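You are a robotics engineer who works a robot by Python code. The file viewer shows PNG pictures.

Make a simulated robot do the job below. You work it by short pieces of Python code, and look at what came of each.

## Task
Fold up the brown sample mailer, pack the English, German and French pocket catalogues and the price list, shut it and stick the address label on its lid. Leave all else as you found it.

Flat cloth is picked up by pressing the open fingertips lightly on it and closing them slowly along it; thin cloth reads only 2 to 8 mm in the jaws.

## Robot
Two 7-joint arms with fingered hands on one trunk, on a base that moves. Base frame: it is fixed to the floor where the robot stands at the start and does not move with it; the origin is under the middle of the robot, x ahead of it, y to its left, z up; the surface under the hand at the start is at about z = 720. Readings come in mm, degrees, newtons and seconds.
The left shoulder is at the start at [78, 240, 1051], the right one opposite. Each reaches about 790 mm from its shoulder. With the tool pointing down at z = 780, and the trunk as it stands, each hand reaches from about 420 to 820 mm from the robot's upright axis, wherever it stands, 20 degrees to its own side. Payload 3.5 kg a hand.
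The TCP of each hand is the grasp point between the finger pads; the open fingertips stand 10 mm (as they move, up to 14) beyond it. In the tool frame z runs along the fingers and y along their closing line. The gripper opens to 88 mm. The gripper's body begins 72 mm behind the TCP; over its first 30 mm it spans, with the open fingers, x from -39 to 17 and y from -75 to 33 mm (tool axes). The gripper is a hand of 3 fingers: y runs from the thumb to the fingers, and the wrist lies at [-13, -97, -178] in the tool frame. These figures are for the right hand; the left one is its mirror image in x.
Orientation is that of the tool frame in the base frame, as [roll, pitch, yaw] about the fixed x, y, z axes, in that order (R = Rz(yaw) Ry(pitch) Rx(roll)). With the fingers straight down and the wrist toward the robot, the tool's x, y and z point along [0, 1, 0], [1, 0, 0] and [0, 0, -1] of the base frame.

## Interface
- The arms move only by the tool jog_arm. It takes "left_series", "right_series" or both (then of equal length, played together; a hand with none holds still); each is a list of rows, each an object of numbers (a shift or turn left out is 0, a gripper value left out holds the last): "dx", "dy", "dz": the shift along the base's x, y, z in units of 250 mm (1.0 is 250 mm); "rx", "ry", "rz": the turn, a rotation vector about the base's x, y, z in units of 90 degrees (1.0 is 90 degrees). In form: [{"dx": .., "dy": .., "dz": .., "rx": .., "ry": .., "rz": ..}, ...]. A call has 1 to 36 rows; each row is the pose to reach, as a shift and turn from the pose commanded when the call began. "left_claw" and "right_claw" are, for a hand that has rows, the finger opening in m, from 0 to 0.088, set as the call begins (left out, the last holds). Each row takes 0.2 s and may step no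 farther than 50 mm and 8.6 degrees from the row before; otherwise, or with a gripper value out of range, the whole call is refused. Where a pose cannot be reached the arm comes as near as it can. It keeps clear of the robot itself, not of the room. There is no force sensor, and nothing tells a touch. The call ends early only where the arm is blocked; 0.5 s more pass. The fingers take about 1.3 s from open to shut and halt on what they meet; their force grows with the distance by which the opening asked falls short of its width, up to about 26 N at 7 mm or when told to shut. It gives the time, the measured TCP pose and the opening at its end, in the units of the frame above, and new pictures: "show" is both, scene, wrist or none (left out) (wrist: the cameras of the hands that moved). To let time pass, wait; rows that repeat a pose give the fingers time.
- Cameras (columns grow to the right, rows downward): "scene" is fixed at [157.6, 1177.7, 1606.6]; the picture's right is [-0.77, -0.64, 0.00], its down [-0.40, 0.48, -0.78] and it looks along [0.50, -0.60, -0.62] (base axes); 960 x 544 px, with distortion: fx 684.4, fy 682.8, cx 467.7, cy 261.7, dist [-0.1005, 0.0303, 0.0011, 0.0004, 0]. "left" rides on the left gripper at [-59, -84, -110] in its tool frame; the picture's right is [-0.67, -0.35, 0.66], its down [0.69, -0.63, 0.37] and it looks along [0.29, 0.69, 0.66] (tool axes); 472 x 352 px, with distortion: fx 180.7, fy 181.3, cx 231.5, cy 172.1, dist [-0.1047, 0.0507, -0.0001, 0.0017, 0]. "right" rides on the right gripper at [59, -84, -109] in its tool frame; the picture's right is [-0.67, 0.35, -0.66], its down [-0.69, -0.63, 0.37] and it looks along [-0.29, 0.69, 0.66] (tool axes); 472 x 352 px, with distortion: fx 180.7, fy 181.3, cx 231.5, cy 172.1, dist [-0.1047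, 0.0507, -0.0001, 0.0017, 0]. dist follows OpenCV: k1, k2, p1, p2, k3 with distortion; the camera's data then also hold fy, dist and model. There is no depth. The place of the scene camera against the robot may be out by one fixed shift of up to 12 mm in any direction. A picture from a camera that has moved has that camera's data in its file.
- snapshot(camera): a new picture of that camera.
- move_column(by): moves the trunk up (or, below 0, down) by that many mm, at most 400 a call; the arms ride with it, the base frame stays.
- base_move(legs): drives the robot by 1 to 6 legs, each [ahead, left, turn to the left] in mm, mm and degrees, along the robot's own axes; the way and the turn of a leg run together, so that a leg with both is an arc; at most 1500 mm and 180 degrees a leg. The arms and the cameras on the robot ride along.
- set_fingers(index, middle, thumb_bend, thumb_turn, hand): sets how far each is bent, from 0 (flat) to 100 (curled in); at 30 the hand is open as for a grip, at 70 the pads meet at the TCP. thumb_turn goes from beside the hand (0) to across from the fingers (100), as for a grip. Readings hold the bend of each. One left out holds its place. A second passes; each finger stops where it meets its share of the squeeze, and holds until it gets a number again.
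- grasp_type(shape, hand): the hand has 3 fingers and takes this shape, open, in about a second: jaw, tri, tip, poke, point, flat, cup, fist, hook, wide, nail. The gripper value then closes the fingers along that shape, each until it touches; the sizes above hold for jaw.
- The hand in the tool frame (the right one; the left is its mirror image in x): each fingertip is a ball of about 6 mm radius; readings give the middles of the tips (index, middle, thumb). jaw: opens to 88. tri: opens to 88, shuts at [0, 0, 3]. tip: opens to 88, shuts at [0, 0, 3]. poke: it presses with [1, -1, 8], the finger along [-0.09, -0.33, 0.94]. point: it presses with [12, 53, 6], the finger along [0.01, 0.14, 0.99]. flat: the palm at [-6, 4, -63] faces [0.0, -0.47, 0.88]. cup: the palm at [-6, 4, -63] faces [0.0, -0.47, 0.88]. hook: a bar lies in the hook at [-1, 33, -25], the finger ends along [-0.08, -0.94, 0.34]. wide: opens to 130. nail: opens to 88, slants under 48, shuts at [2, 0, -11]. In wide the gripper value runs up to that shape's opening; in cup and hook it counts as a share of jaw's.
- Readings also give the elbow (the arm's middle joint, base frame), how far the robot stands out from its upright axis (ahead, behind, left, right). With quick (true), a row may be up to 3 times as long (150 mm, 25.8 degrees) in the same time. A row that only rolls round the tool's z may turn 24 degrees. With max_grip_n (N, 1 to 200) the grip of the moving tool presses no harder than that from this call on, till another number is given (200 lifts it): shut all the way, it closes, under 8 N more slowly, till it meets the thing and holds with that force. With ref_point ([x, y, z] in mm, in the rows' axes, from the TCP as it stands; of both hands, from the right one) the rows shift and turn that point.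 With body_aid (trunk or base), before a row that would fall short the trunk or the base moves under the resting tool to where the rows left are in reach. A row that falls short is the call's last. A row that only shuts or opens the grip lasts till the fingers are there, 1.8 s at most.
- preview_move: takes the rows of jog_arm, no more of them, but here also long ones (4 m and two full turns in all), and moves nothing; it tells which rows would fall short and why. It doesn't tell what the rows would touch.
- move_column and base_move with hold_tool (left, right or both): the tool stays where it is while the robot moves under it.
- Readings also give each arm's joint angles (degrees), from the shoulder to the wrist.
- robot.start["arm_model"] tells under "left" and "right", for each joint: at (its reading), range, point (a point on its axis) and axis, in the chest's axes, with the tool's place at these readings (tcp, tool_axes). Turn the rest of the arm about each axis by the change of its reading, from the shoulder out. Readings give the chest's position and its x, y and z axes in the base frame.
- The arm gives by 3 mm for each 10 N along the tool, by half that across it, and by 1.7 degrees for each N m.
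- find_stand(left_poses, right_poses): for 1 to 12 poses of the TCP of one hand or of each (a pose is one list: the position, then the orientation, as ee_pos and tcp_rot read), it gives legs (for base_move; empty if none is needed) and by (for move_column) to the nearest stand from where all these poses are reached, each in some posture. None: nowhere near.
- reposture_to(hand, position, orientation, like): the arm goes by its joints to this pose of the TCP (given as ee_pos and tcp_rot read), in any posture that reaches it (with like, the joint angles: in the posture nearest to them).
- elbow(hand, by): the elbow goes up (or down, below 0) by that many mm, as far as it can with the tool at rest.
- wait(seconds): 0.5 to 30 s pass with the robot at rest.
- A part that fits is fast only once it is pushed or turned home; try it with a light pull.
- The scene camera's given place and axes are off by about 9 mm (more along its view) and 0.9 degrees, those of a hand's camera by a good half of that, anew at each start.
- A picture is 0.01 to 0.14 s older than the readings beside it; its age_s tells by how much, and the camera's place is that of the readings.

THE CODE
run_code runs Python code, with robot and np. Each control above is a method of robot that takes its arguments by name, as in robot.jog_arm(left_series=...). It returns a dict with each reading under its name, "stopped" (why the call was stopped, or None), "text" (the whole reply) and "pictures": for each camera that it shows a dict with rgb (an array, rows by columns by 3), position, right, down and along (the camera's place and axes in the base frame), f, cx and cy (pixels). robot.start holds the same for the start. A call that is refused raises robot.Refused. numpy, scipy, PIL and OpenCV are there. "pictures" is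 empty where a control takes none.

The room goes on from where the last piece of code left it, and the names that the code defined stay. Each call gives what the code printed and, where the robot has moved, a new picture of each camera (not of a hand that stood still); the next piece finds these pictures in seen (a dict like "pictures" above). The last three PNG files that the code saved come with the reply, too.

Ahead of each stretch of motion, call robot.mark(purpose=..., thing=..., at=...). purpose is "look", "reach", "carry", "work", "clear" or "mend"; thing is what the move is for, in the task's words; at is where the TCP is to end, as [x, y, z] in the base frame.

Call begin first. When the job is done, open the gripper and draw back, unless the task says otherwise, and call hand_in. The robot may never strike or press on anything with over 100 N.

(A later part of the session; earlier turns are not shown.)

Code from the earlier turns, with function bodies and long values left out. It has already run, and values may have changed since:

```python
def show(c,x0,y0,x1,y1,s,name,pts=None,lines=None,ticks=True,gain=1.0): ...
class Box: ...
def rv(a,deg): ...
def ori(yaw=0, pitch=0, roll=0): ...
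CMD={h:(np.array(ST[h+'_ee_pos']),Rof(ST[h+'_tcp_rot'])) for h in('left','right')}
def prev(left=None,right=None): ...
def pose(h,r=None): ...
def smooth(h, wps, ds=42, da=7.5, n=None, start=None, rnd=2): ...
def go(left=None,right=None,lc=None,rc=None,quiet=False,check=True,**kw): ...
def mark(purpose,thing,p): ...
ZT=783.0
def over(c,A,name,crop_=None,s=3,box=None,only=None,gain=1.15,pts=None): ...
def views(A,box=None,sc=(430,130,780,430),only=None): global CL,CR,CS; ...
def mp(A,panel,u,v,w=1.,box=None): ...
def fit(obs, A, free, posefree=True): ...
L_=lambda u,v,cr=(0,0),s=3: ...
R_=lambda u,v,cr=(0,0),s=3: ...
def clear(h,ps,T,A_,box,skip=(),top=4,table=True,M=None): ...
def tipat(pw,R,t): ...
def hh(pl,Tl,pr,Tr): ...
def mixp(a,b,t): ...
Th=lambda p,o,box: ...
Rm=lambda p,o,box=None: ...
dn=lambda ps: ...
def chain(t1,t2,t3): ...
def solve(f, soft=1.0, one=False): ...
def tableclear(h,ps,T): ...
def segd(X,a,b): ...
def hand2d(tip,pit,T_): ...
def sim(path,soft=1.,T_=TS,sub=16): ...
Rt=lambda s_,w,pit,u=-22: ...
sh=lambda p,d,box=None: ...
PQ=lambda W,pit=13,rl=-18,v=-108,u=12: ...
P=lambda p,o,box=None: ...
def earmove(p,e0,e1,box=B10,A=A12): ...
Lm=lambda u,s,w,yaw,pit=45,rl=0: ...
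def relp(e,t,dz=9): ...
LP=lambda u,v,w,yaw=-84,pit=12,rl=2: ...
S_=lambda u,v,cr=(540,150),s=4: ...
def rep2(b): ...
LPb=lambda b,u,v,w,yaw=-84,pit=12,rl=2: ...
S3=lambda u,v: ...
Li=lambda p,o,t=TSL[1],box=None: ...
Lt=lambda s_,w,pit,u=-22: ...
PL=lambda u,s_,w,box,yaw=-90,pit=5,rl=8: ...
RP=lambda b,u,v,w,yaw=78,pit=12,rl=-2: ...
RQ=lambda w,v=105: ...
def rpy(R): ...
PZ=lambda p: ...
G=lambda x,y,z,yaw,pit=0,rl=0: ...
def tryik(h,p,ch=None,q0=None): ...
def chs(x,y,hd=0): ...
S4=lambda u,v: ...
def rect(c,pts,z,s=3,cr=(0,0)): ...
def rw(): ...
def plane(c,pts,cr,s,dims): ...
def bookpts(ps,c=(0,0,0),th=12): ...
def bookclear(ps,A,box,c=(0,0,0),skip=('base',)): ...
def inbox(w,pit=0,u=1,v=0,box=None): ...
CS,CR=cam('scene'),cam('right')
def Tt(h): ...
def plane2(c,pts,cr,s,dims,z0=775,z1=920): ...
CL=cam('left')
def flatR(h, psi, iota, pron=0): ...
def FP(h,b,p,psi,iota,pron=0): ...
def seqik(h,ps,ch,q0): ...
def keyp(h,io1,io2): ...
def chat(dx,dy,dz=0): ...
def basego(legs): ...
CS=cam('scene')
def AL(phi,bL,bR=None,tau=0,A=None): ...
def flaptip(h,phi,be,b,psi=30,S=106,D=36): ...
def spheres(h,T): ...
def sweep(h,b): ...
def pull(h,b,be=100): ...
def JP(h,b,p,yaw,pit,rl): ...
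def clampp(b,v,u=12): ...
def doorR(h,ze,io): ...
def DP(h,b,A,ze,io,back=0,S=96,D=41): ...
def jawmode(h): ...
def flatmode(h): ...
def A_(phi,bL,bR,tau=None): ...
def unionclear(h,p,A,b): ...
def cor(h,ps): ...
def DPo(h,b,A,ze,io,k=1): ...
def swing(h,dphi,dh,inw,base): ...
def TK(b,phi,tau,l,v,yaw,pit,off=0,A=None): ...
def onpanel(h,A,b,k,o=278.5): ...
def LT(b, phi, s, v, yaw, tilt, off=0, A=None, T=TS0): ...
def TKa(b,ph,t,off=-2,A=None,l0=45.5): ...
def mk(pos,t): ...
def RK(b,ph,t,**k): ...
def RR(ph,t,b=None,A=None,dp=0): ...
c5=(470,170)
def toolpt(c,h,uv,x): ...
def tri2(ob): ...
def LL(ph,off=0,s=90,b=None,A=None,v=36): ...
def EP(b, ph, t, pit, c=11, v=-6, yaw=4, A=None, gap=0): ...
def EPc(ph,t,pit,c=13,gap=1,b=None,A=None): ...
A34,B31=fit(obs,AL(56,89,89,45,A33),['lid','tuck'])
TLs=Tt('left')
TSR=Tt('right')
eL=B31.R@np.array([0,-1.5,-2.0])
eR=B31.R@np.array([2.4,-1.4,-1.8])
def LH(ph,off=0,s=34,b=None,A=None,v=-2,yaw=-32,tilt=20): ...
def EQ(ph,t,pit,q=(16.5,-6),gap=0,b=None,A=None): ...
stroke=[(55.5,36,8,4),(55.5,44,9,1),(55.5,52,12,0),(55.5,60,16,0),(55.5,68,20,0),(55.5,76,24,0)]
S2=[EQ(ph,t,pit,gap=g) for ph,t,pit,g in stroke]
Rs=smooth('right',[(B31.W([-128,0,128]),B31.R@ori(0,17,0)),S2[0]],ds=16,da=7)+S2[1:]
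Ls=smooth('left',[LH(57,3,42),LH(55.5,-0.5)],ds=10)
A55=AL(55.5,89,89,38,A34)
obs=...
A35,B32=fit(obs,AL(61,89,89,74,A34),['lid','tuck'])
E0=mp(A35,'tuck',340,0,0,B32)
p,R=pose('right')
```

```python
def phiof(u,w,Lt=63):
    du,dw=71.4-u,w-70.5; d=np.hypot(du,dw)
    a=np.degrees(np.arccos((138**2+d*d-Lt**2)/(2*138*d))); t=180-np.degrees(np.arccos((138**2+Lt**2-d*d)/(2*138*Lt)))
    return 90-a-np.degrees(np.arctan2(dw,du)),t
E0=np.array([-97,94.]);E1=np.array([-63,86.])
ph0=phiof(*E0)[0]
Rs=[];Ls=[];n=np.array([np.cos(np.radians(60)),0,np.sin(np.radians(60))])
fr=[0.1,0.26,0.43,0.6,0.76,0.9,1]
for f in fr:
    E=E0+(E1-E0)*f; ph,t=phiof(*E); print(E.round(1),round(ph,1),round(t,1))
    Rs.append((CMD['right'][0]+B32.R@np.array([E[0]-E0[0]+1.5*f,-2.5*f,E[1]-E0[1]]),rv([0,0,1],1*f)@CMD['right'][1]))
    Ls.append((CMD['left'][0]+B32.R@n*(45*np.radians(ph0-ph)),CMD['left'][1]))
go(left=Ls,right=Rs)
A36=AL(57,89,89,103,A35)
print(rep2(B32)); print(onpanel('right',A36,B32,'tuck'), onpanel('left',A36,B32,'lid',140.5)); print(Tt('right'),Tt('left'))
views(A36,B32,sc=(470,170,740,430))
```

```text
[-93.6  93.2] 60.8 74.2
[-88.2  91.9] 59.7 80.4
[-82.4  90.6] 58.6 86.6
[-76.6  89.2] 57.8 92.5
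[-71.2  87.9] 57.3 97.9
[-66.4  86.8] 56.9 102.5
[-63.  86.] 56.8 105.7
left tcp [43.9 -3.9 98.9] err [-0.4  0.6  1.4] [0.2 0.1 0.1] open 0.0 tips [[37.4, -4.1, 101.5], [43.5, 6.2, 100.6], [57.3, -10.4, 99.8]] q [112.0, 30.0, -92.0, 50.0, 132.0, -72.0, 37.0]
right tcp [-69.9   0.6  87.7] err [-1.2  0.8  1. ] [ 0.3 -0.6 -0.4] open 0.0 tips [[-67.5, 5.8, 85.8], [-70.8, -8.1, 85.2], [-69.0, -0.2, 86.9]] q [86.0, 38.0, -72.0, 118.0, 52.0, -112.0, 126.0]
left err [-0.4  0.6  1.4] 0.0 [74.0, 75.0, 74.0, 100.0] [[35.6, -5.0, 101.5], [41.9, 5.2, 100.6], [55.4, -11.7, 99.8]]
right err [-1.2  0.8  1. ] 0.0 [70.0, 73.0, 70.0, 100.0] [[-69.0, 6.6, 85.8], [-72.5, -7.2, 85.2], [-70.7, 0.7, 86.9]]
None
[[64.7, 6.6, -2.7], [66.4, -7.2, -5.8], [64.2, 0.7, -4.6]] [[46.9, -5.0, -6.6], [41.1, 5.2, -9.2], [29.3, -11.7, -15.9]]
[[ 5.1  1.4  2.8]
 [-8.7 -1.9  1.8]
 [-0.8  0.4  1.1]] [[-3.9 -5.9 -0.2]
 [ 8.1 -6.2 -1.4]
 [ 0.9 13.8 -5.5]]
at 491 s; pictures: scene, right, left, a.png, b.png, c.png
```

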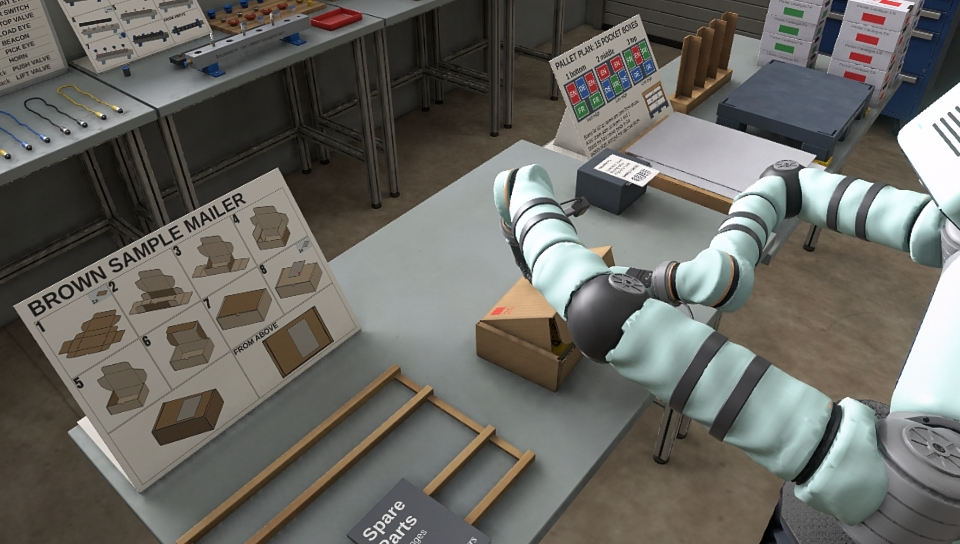

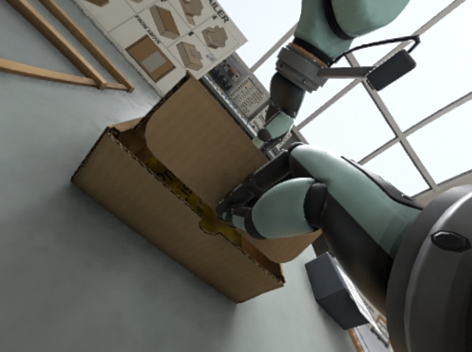

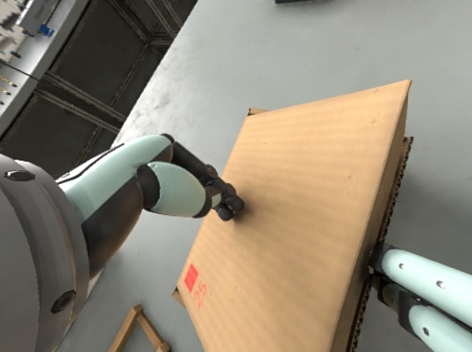

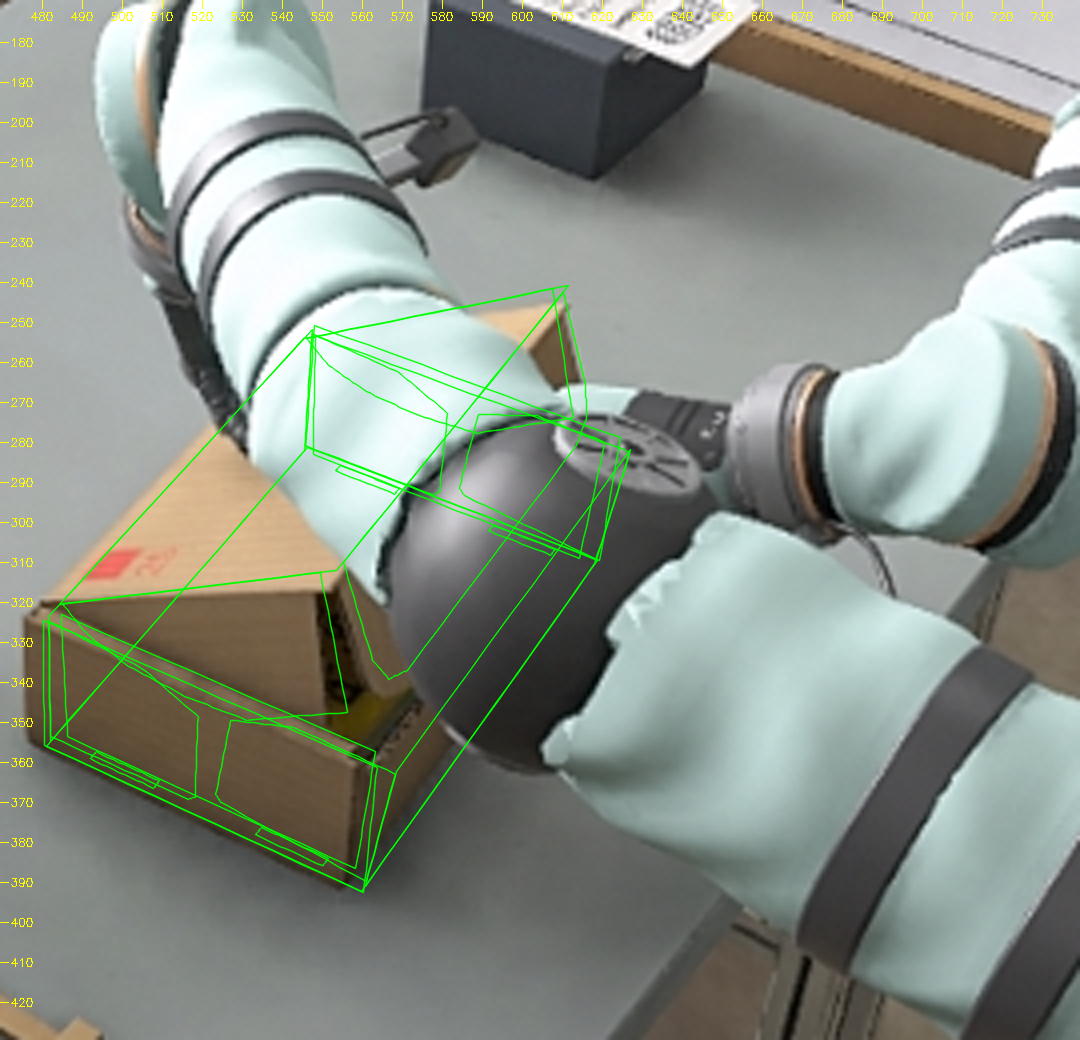

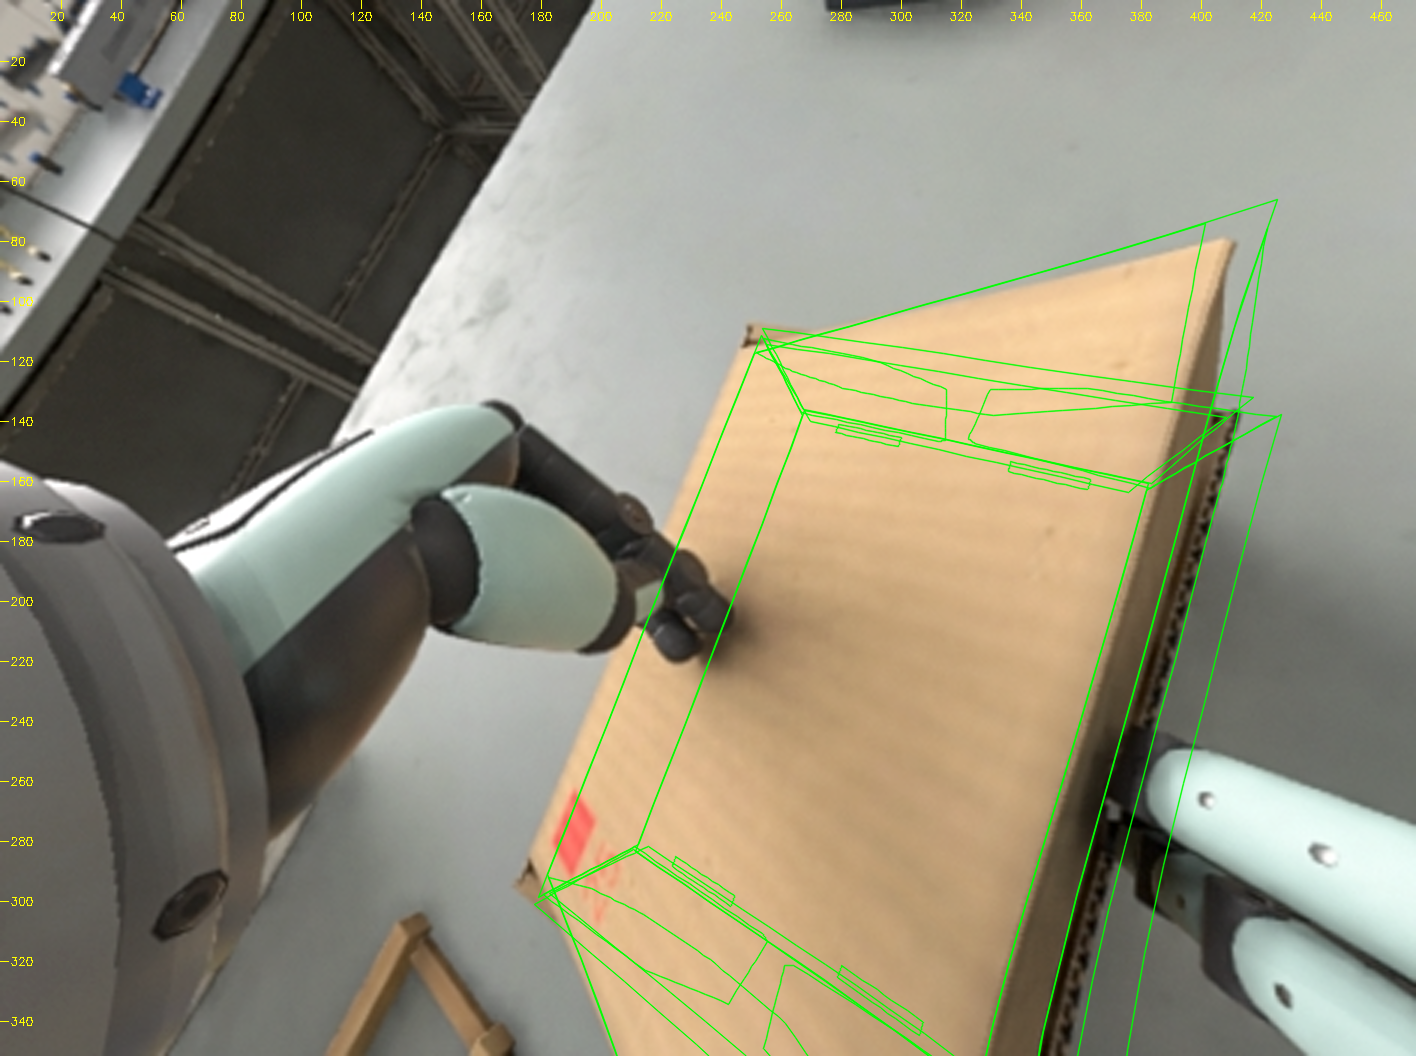

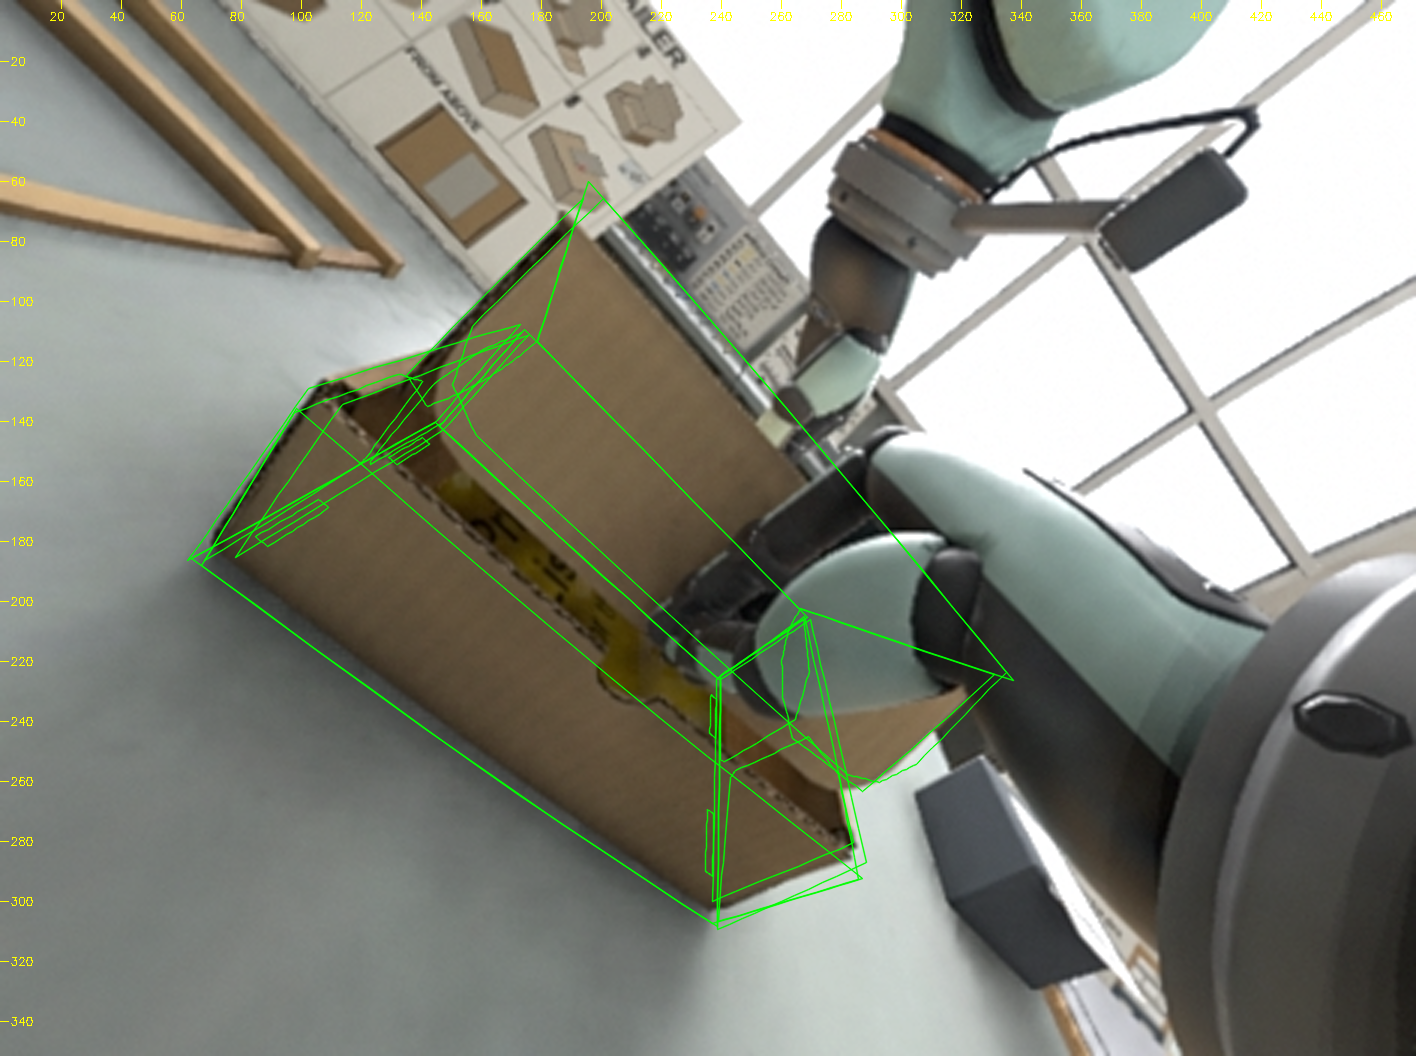

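```python
B=Box(589,461,6.6,ZT)
obs=[(*L_(1235,241),'lid',(278.5,-101)),(*L_(1008,990),'lid',(278.5,-50),(278.5,50)),(*L_(535,868),'lid',(140.5,101)),(*L_(748,345),'lid',(140.5,-101)),
     (*R_(565,213),'lid',(278.5,101)),(*R_(760,427),'lid',(278.5,-50),(278.5,50)),
     (*R_(490,491),'tuck',(342,-50),(342,50)),(*R_(630,617),'tuck',(342,-50),(342,50)),(*R_(780,752),'tuck',(342,-50),(342,50)),
     (*R_(210,542),'base',(-71,109)),(*R_(715,908),'base',(-71,-109)),
     (*S_(28,742,c5,4),'base',(71,111)),(*S_(48,598,c5,4),'lid',(140.5,101)),(*S_(566,303,c5,4),'lid',(278.5,-101)),(*S_(338,590,c5,4),'lid',(278.5,101)),(*S_(345,888,c5,4),'base',(-71,111)),
     (*S_(405,686,c5,4),'tuck',(342,-50),(342,50)),(*L_(1140,700),'tuck',(342,-50),(342,50)),
     (*R_(450,526),'f',(-139.5,-50),(-139.5,50)),(*R_(780,800),'f',(-139.5,-50),(-139.5,50)),(*L_(1208,500),'f',(-139.5,-50),(-139.5,50)),(*L_(1075,950),'f',(-139.5,-50),(-139.5,50))]
A36,B33=fit(obs,AL(60,89,89,98,A35),['lid','tuck','f'])
print('phi',A36['lid']+A36['b']-90)
print(onpanel('right',A36,B33,'tuck'), onpanel('left',A36,B33,'lid',140.5)); print(rep2(B33))
print('edge outer',B33.L(mp(A36,'tuck',342,0,0,B33)).round(1),'wall top inner/outer',B33.L(mp(A36,'f',-139.5,0,3,B33)).round(1),B33.L(mp(A36,'f',-139.5,0,0,B33)).round(1))
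over(CS,A36,'a.png',(470,170,740,430),4,B33,None);show(CL,320,110,440,352,5,'b.png',gain=2.0);over(CR,A36,'c.png',(60,50,330,320),4.5 if False else 4,B33,None)
```

```text
shift [ 0.4  0.2 -0.3] pose [589.4 461.2 783. ] 6.3 {'lid': np.float64(61.4), 'tuck': np.float64(99.3), 'f': np.float64(86.0)} res [1.1 1.5 0.5 1.5 2.8 0.2 0.8 0.9 0.  1.9 0.8 1.8 2.1 1.1 3.1 0.9 0.5 0.1 3.1 2.3 0.4 2. ]
phi 61.07674504196163
[[57.0, 6.2, -6.7], [58.7, -7.6, -9.8], [56.5, 0.3, -8.6]] [[51.3, -4.9, -7.1], [45.4, 5.4, -9.3], [33.2, -11.5, -15.2]]
left err [-0.4  0.6  1.4] 0.0 [74.0, 75.0, 74.0, 100.0] [[29.8, -4.9, 101.5], [36.1, 5.4, 100.6], [49.7, -11.5, 99.8]]
right err [-1.2  0.8  1. ] 0.0 [70.0, 73.0, 70.0, 100.0] [[-74.9, 6.2, 85.8], [-78.3, -7.6, 85.2], [-76.5, 0.3, 86.9]]
None
edge outer [-71.7  -0.   77.8] wall top inner/outer [-73.7  -0.   69.5] [-76.7  -0.   69.3]
at 491 s; pictures: a.png, b.png, c.png
```

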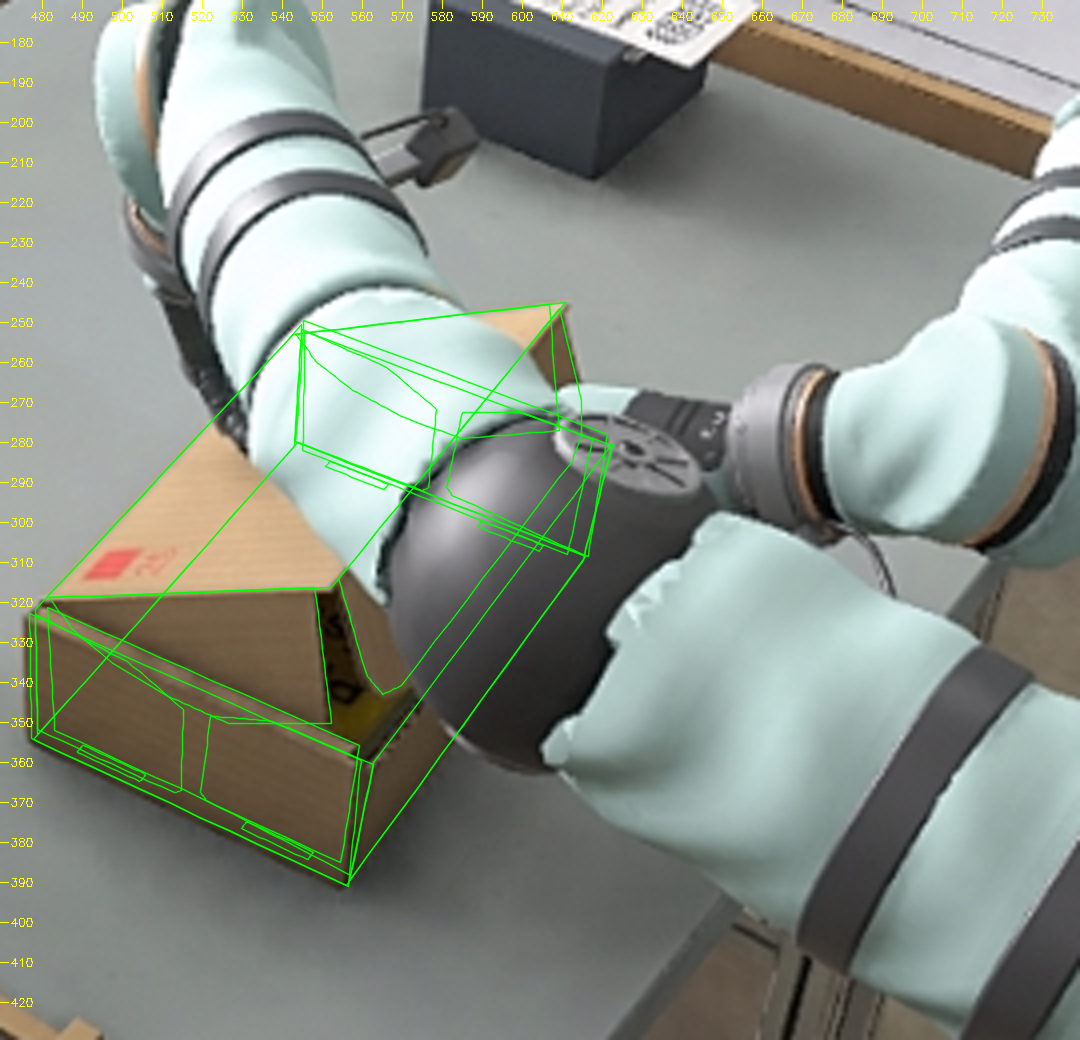

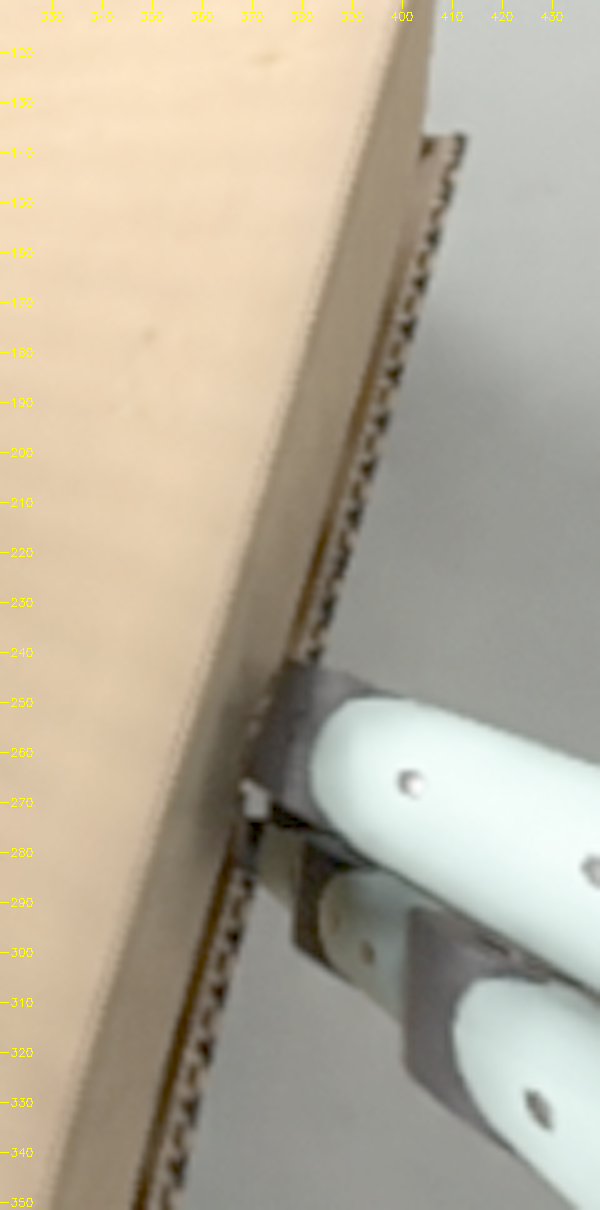

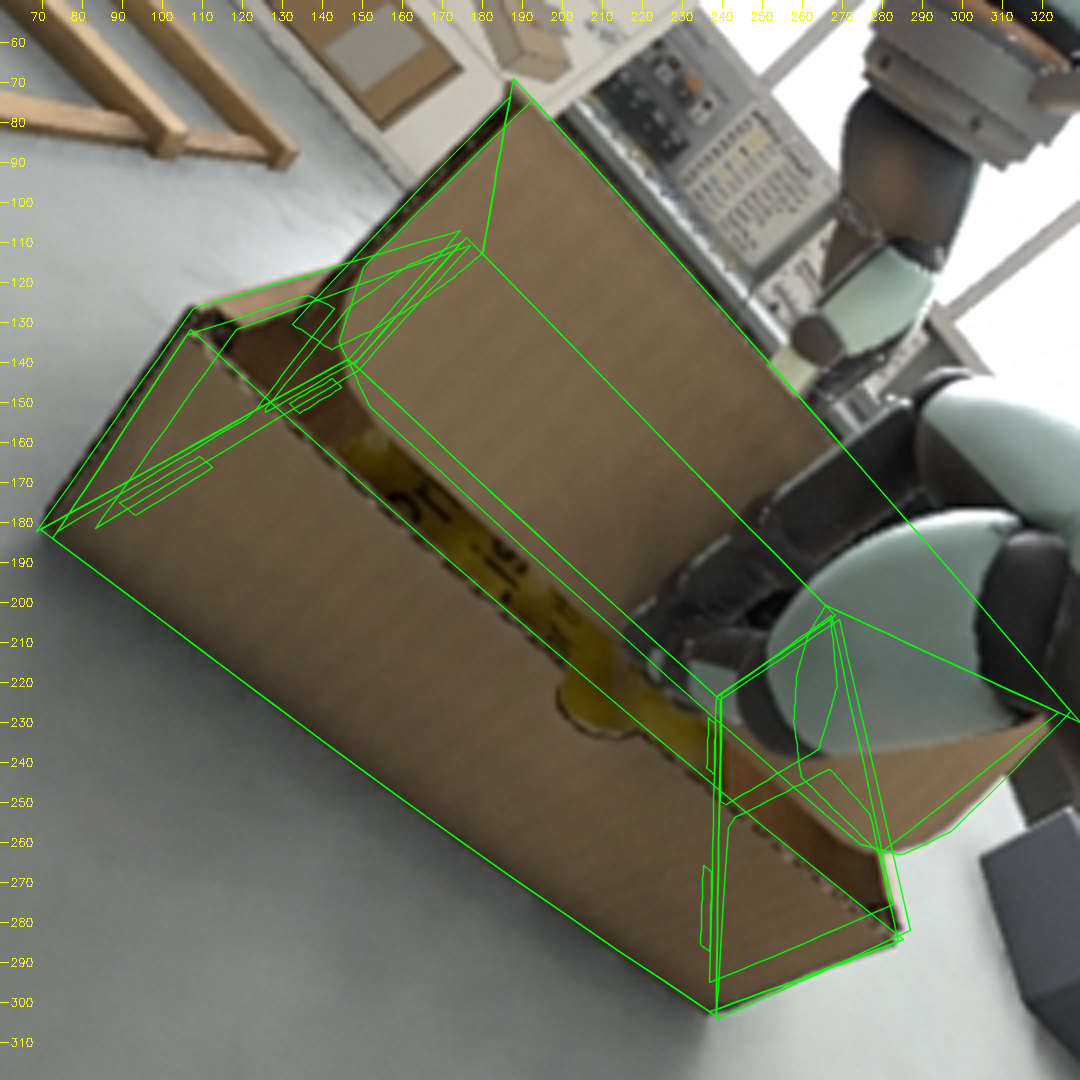

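```python
Hn=B33.W([71.4,0,70.5]); ax=B33.R@np.array([0,1,0.])
def rotL(P,deg,turn=0.0):
    Q=rv(ax,-deg); return (Hn+Q@(P[0]+P[1]@TLs[0]-Hn)-(rv(ax,-deg*turn)@P[1])@TLs[0],rv(ax,-deg*turn)@P[1])
TLs=Tt('left'); L0=CMD['left']; R0=CMD['right']
dg=[0.5,1.8,4,6.5,9,11]; dr=[(1.5,-0.5),(3,-1.5),(3.8,-3),(4,-4.5),(4,-5.5),(4,-6)]
Ls=[rotL(L0,d) for d in dg]; Rs=[(R0[0]+B33.R@np.array([a,0,b]),R0[1]) for a,b in dr]
print([B33.L(l[0]+l[1]@TLs[0]).round(1).tolist() for l in Ls])
mark('work','lid of the mailer',Ls[-1])
go(left=Ls,right=Rs)
A37=AL(70.5,89,89,99,A36)
print(rep2(B33)); print(onpanel('right',A37,B33,'tuck'), onpanel('left',A37,B33,'lid',140.5))
views(A37,B33,sc=(470,170,740,430))
```

```text
[[30.0, -5.5, 99.7], [29.3, -5.5, 98.8], [28.3, -5.5, 97.1], [27.2, -5.5, 95.2], [26.1, -5.5, 93.3], [25.4, -5.5, 91.7]]
left tcp [33.9 -4.4 94. ] err [1.6 1.  4.9] [0.1 0.  0.2] open 0.0 tips [[27.3, -4.5, 96.6], [33.6, 5.7, 95.7], [47.2, -11.2, 95.0]] q [111.0, 31.0, -92.0, 51.0, 131.0, -71.0, 38.0]
right tcp [-73.7   2.5  81.6] err [-1.9  1.6  0.9] [ 0.3 -1.1 -0.5] open 0.0 tips [[-73.5, 7.4, 79.7], [-79.1, -6.2, 80.4], [-71.2, 1.5, 83.1]] q [86.0, 37.0, -73.0, 117.0, 50.0, -111.0, 126.0]
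left err [1.6 1.  4.9] 0.0 [74.0, 75.0, 74.0, 100.0] [[27.0, -4.5, 96.6], [33.2, 5.8, 95.7], [46.8, -11.0, 95.0]]
right err [-2.   1.6  0.9] 0.0 [71.0, 74.0, 72.0, 100.0] [[-74.0, 6.9, 79.7], [-79.5, -6.7, 80.4], [-71.6, 0.9, 83.1]]
None
[[39.0, 6.9, -8.3], [39.3, -6.7, -13.8], [35.3, 0.9, -6.6]] [[50.6, -4.5, -9.8], [44.4, 5.8, -11.0], [31.3, -11.0, -14.9]]
at 493 s; pictures: scene, right, left, a.png, b.png, c.png
```

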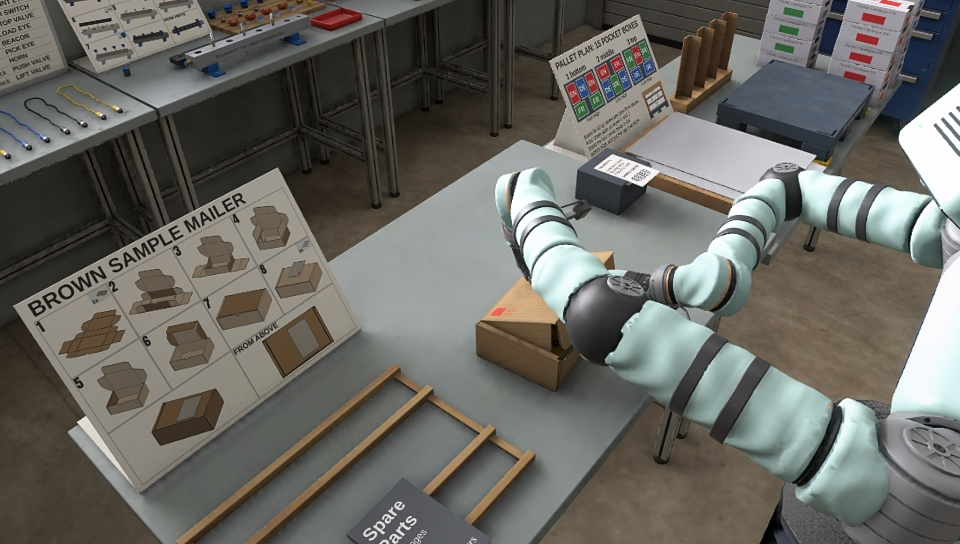

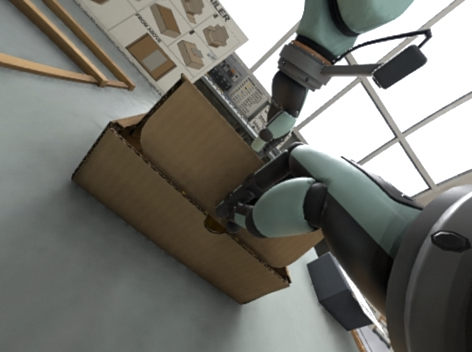

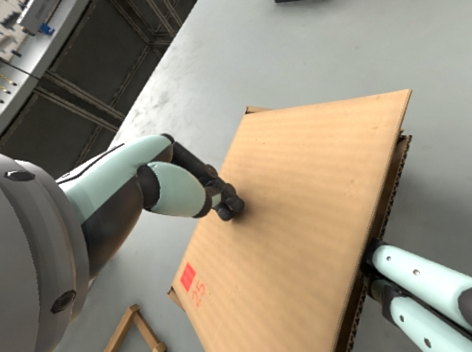

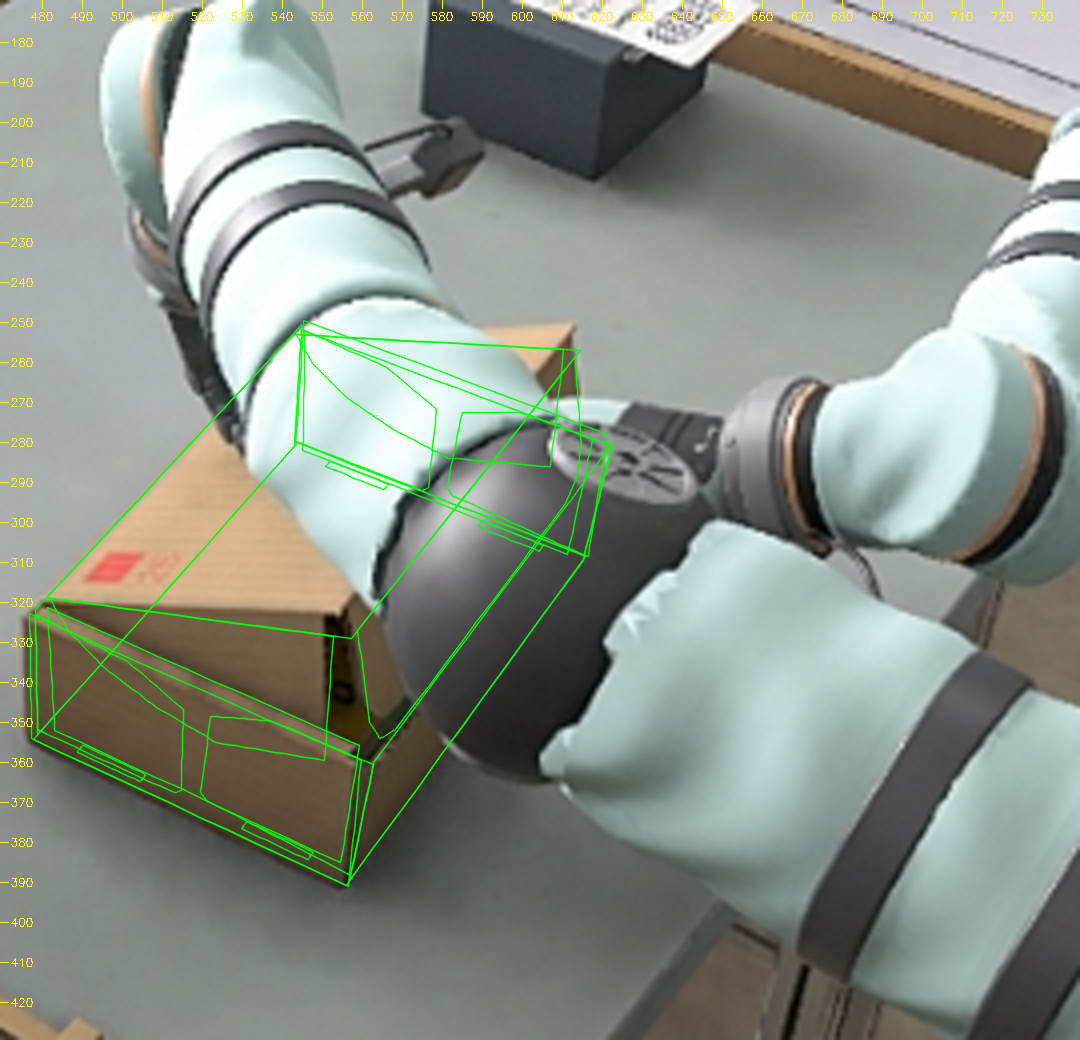

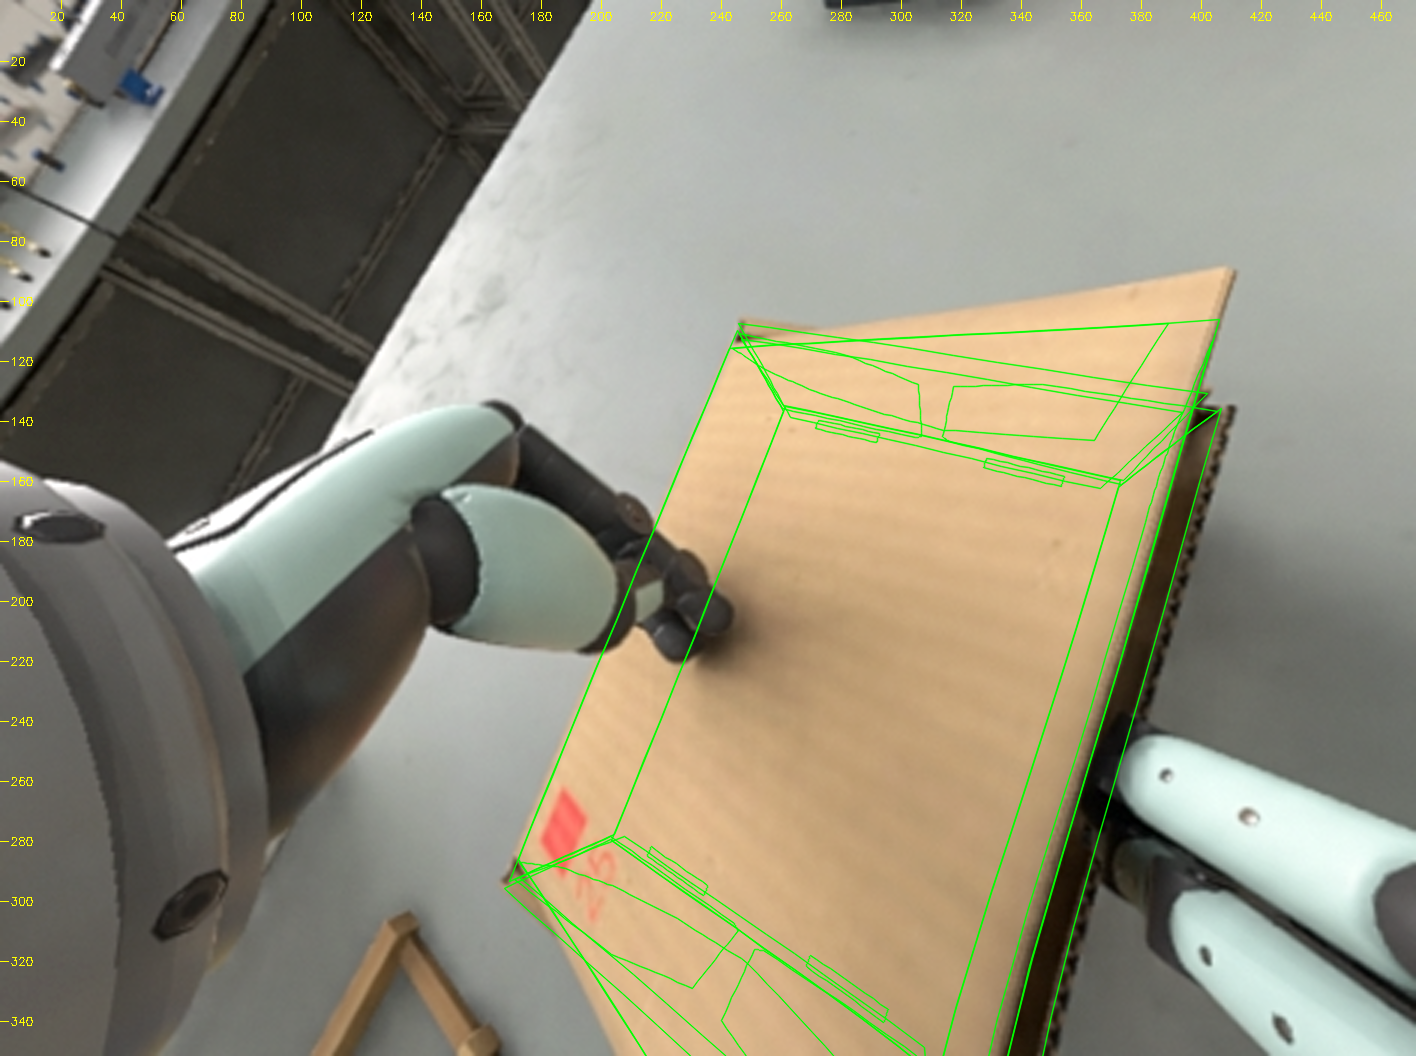

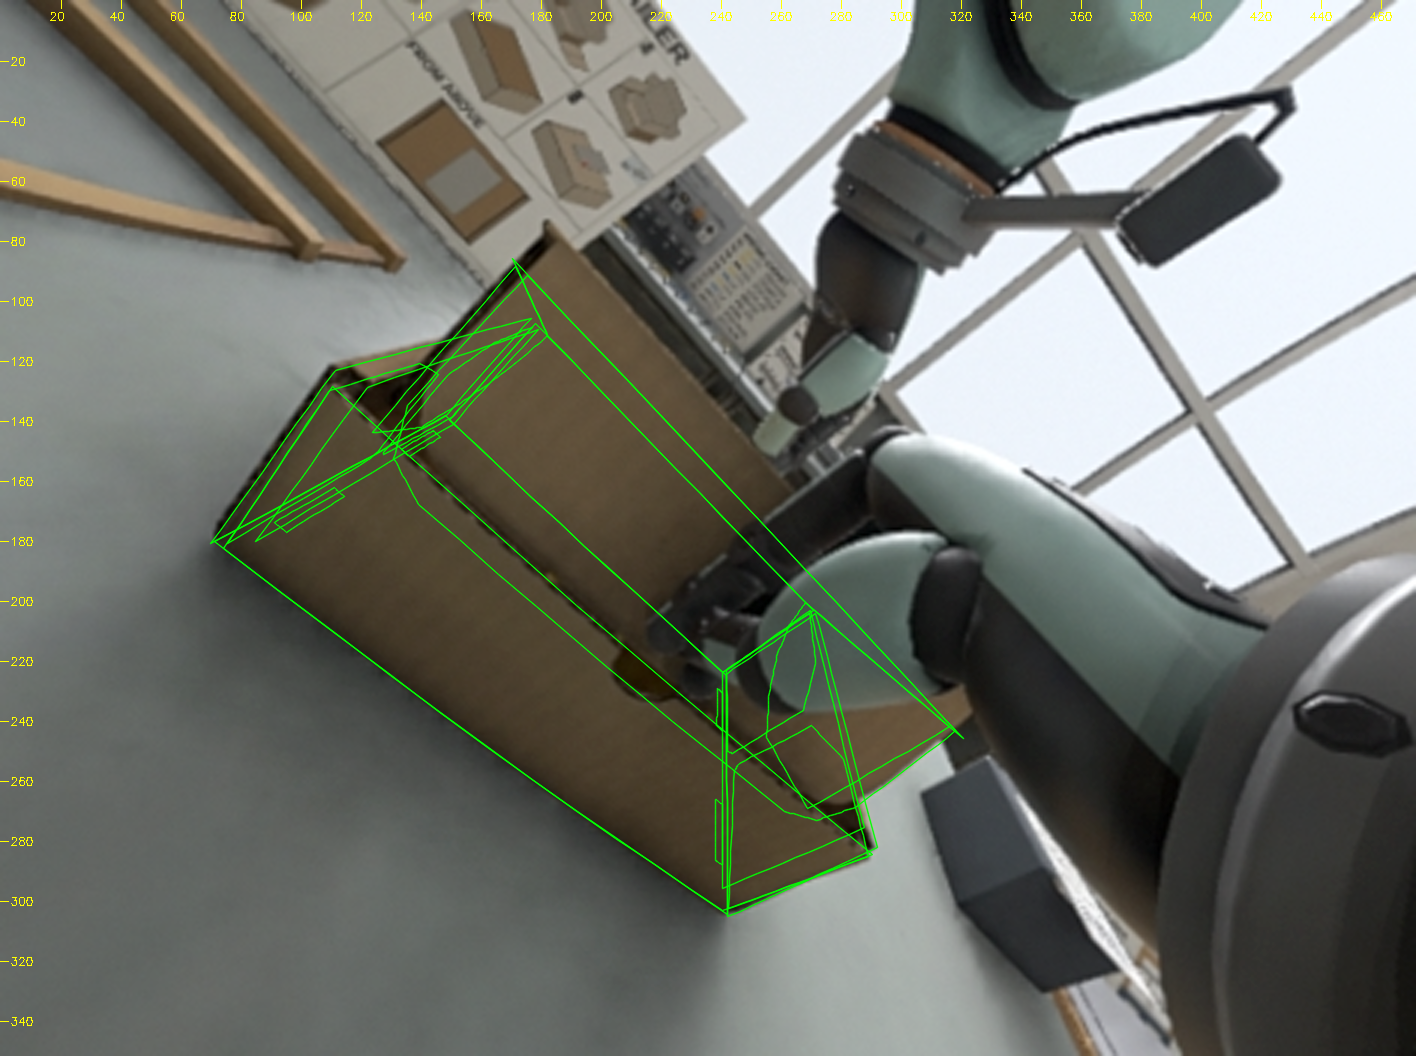

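```python
L0=CMD['left']; R0=CMD['right']
dg=[2,4.5,7,9,11,13.5,16,18,19.5]
dr=[(0,-1),(-0.5,-2),(-1.5,-2),(-4,-1.5),(-9,0),(-16,4),(-22,10),(-26,16),(-28,20)]
Ls=[rotL(L0,d,0.75) for d in dg]; Rs=[(R0[0]+B33.R@np.array([a,0,b]),R0[1]) for a,b in dr]
print([B33.L(l[0]+l[1]@TLs[0]).round(1).tolist() for l in Ls])
print(min(hh(l,TLs,r,Tt('right')) for l,r in zip(Ls,Rs)))
mark('work','lid of the mailer',Ls[-1])
go(left=Ls,right=Rs)
A37=AL(88,89,89,88,A36)
print(rep2(B33)); print(onpanel('left',A37,B33,'lid',140.5))
views(A37,B33,sc=(470,170,740,430))
```

```text
[[24.6, -5.5, 90.1], [23.8, -5.5, 88.0], [23.1, -5.5, 85.9], [22.6, -5.5, 84.2], [22.2, -5.5, 82.5], [21.7, -5.5, 80.4], [21.3, -5.5, 78.2], [21.1, -5.5, 76.4], [20.9, -5.5, 75.1]]
(19.0, 'cam', 'mid0')
left tcp [27.4 -4.  78.1] err [-0.9  1.4  3.9] [0.4 0.2 0.1] open 0.0 tips [[19.3, -3.0, 79.2], [26.7, 6.2, 79.7], [39.8, -11.0, 83.4]] q [116.0, 37.0, -103.0, 74.0, 107.0, -49.0, 52.0]
right tcp [-99.6   3.7 101.2] err [0.1 2.7 0.5] [ 0.1 -0.7 -0. ] open 0.0 tips [[-103.1, 7.9, 98.2], [-105.6, -4.3, 100.7], [-95.2, 3.0, 104.7]] q [86.0, 38.0, -70.0, 123.0, 57.0, -119.0, 130.0]
left err [-0.9  1.4  3.9] 0.0 [74.0, 75.0, 75.0, 100.0] [[18.9, -3.0, 79.2], [26.3, 6.2, 79.7], [39.5, -10.9, 83.4]]
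right err [0.1 2.7 0.5] 0.0 [73.0, 75.0, 74.0, 100.0] [[-103.5, 7.2, 98.2], [-105.9, -5.0, 100.7], [-95.6, 2.3, 104.7]]
None
[[52.7, -3.0, -6.9], [45.3, 6.2, -7.6], [32.3, -10.9, -11.7]]
at 496 s; pictures: scene, right, left, a.png, b.png, c.png
```

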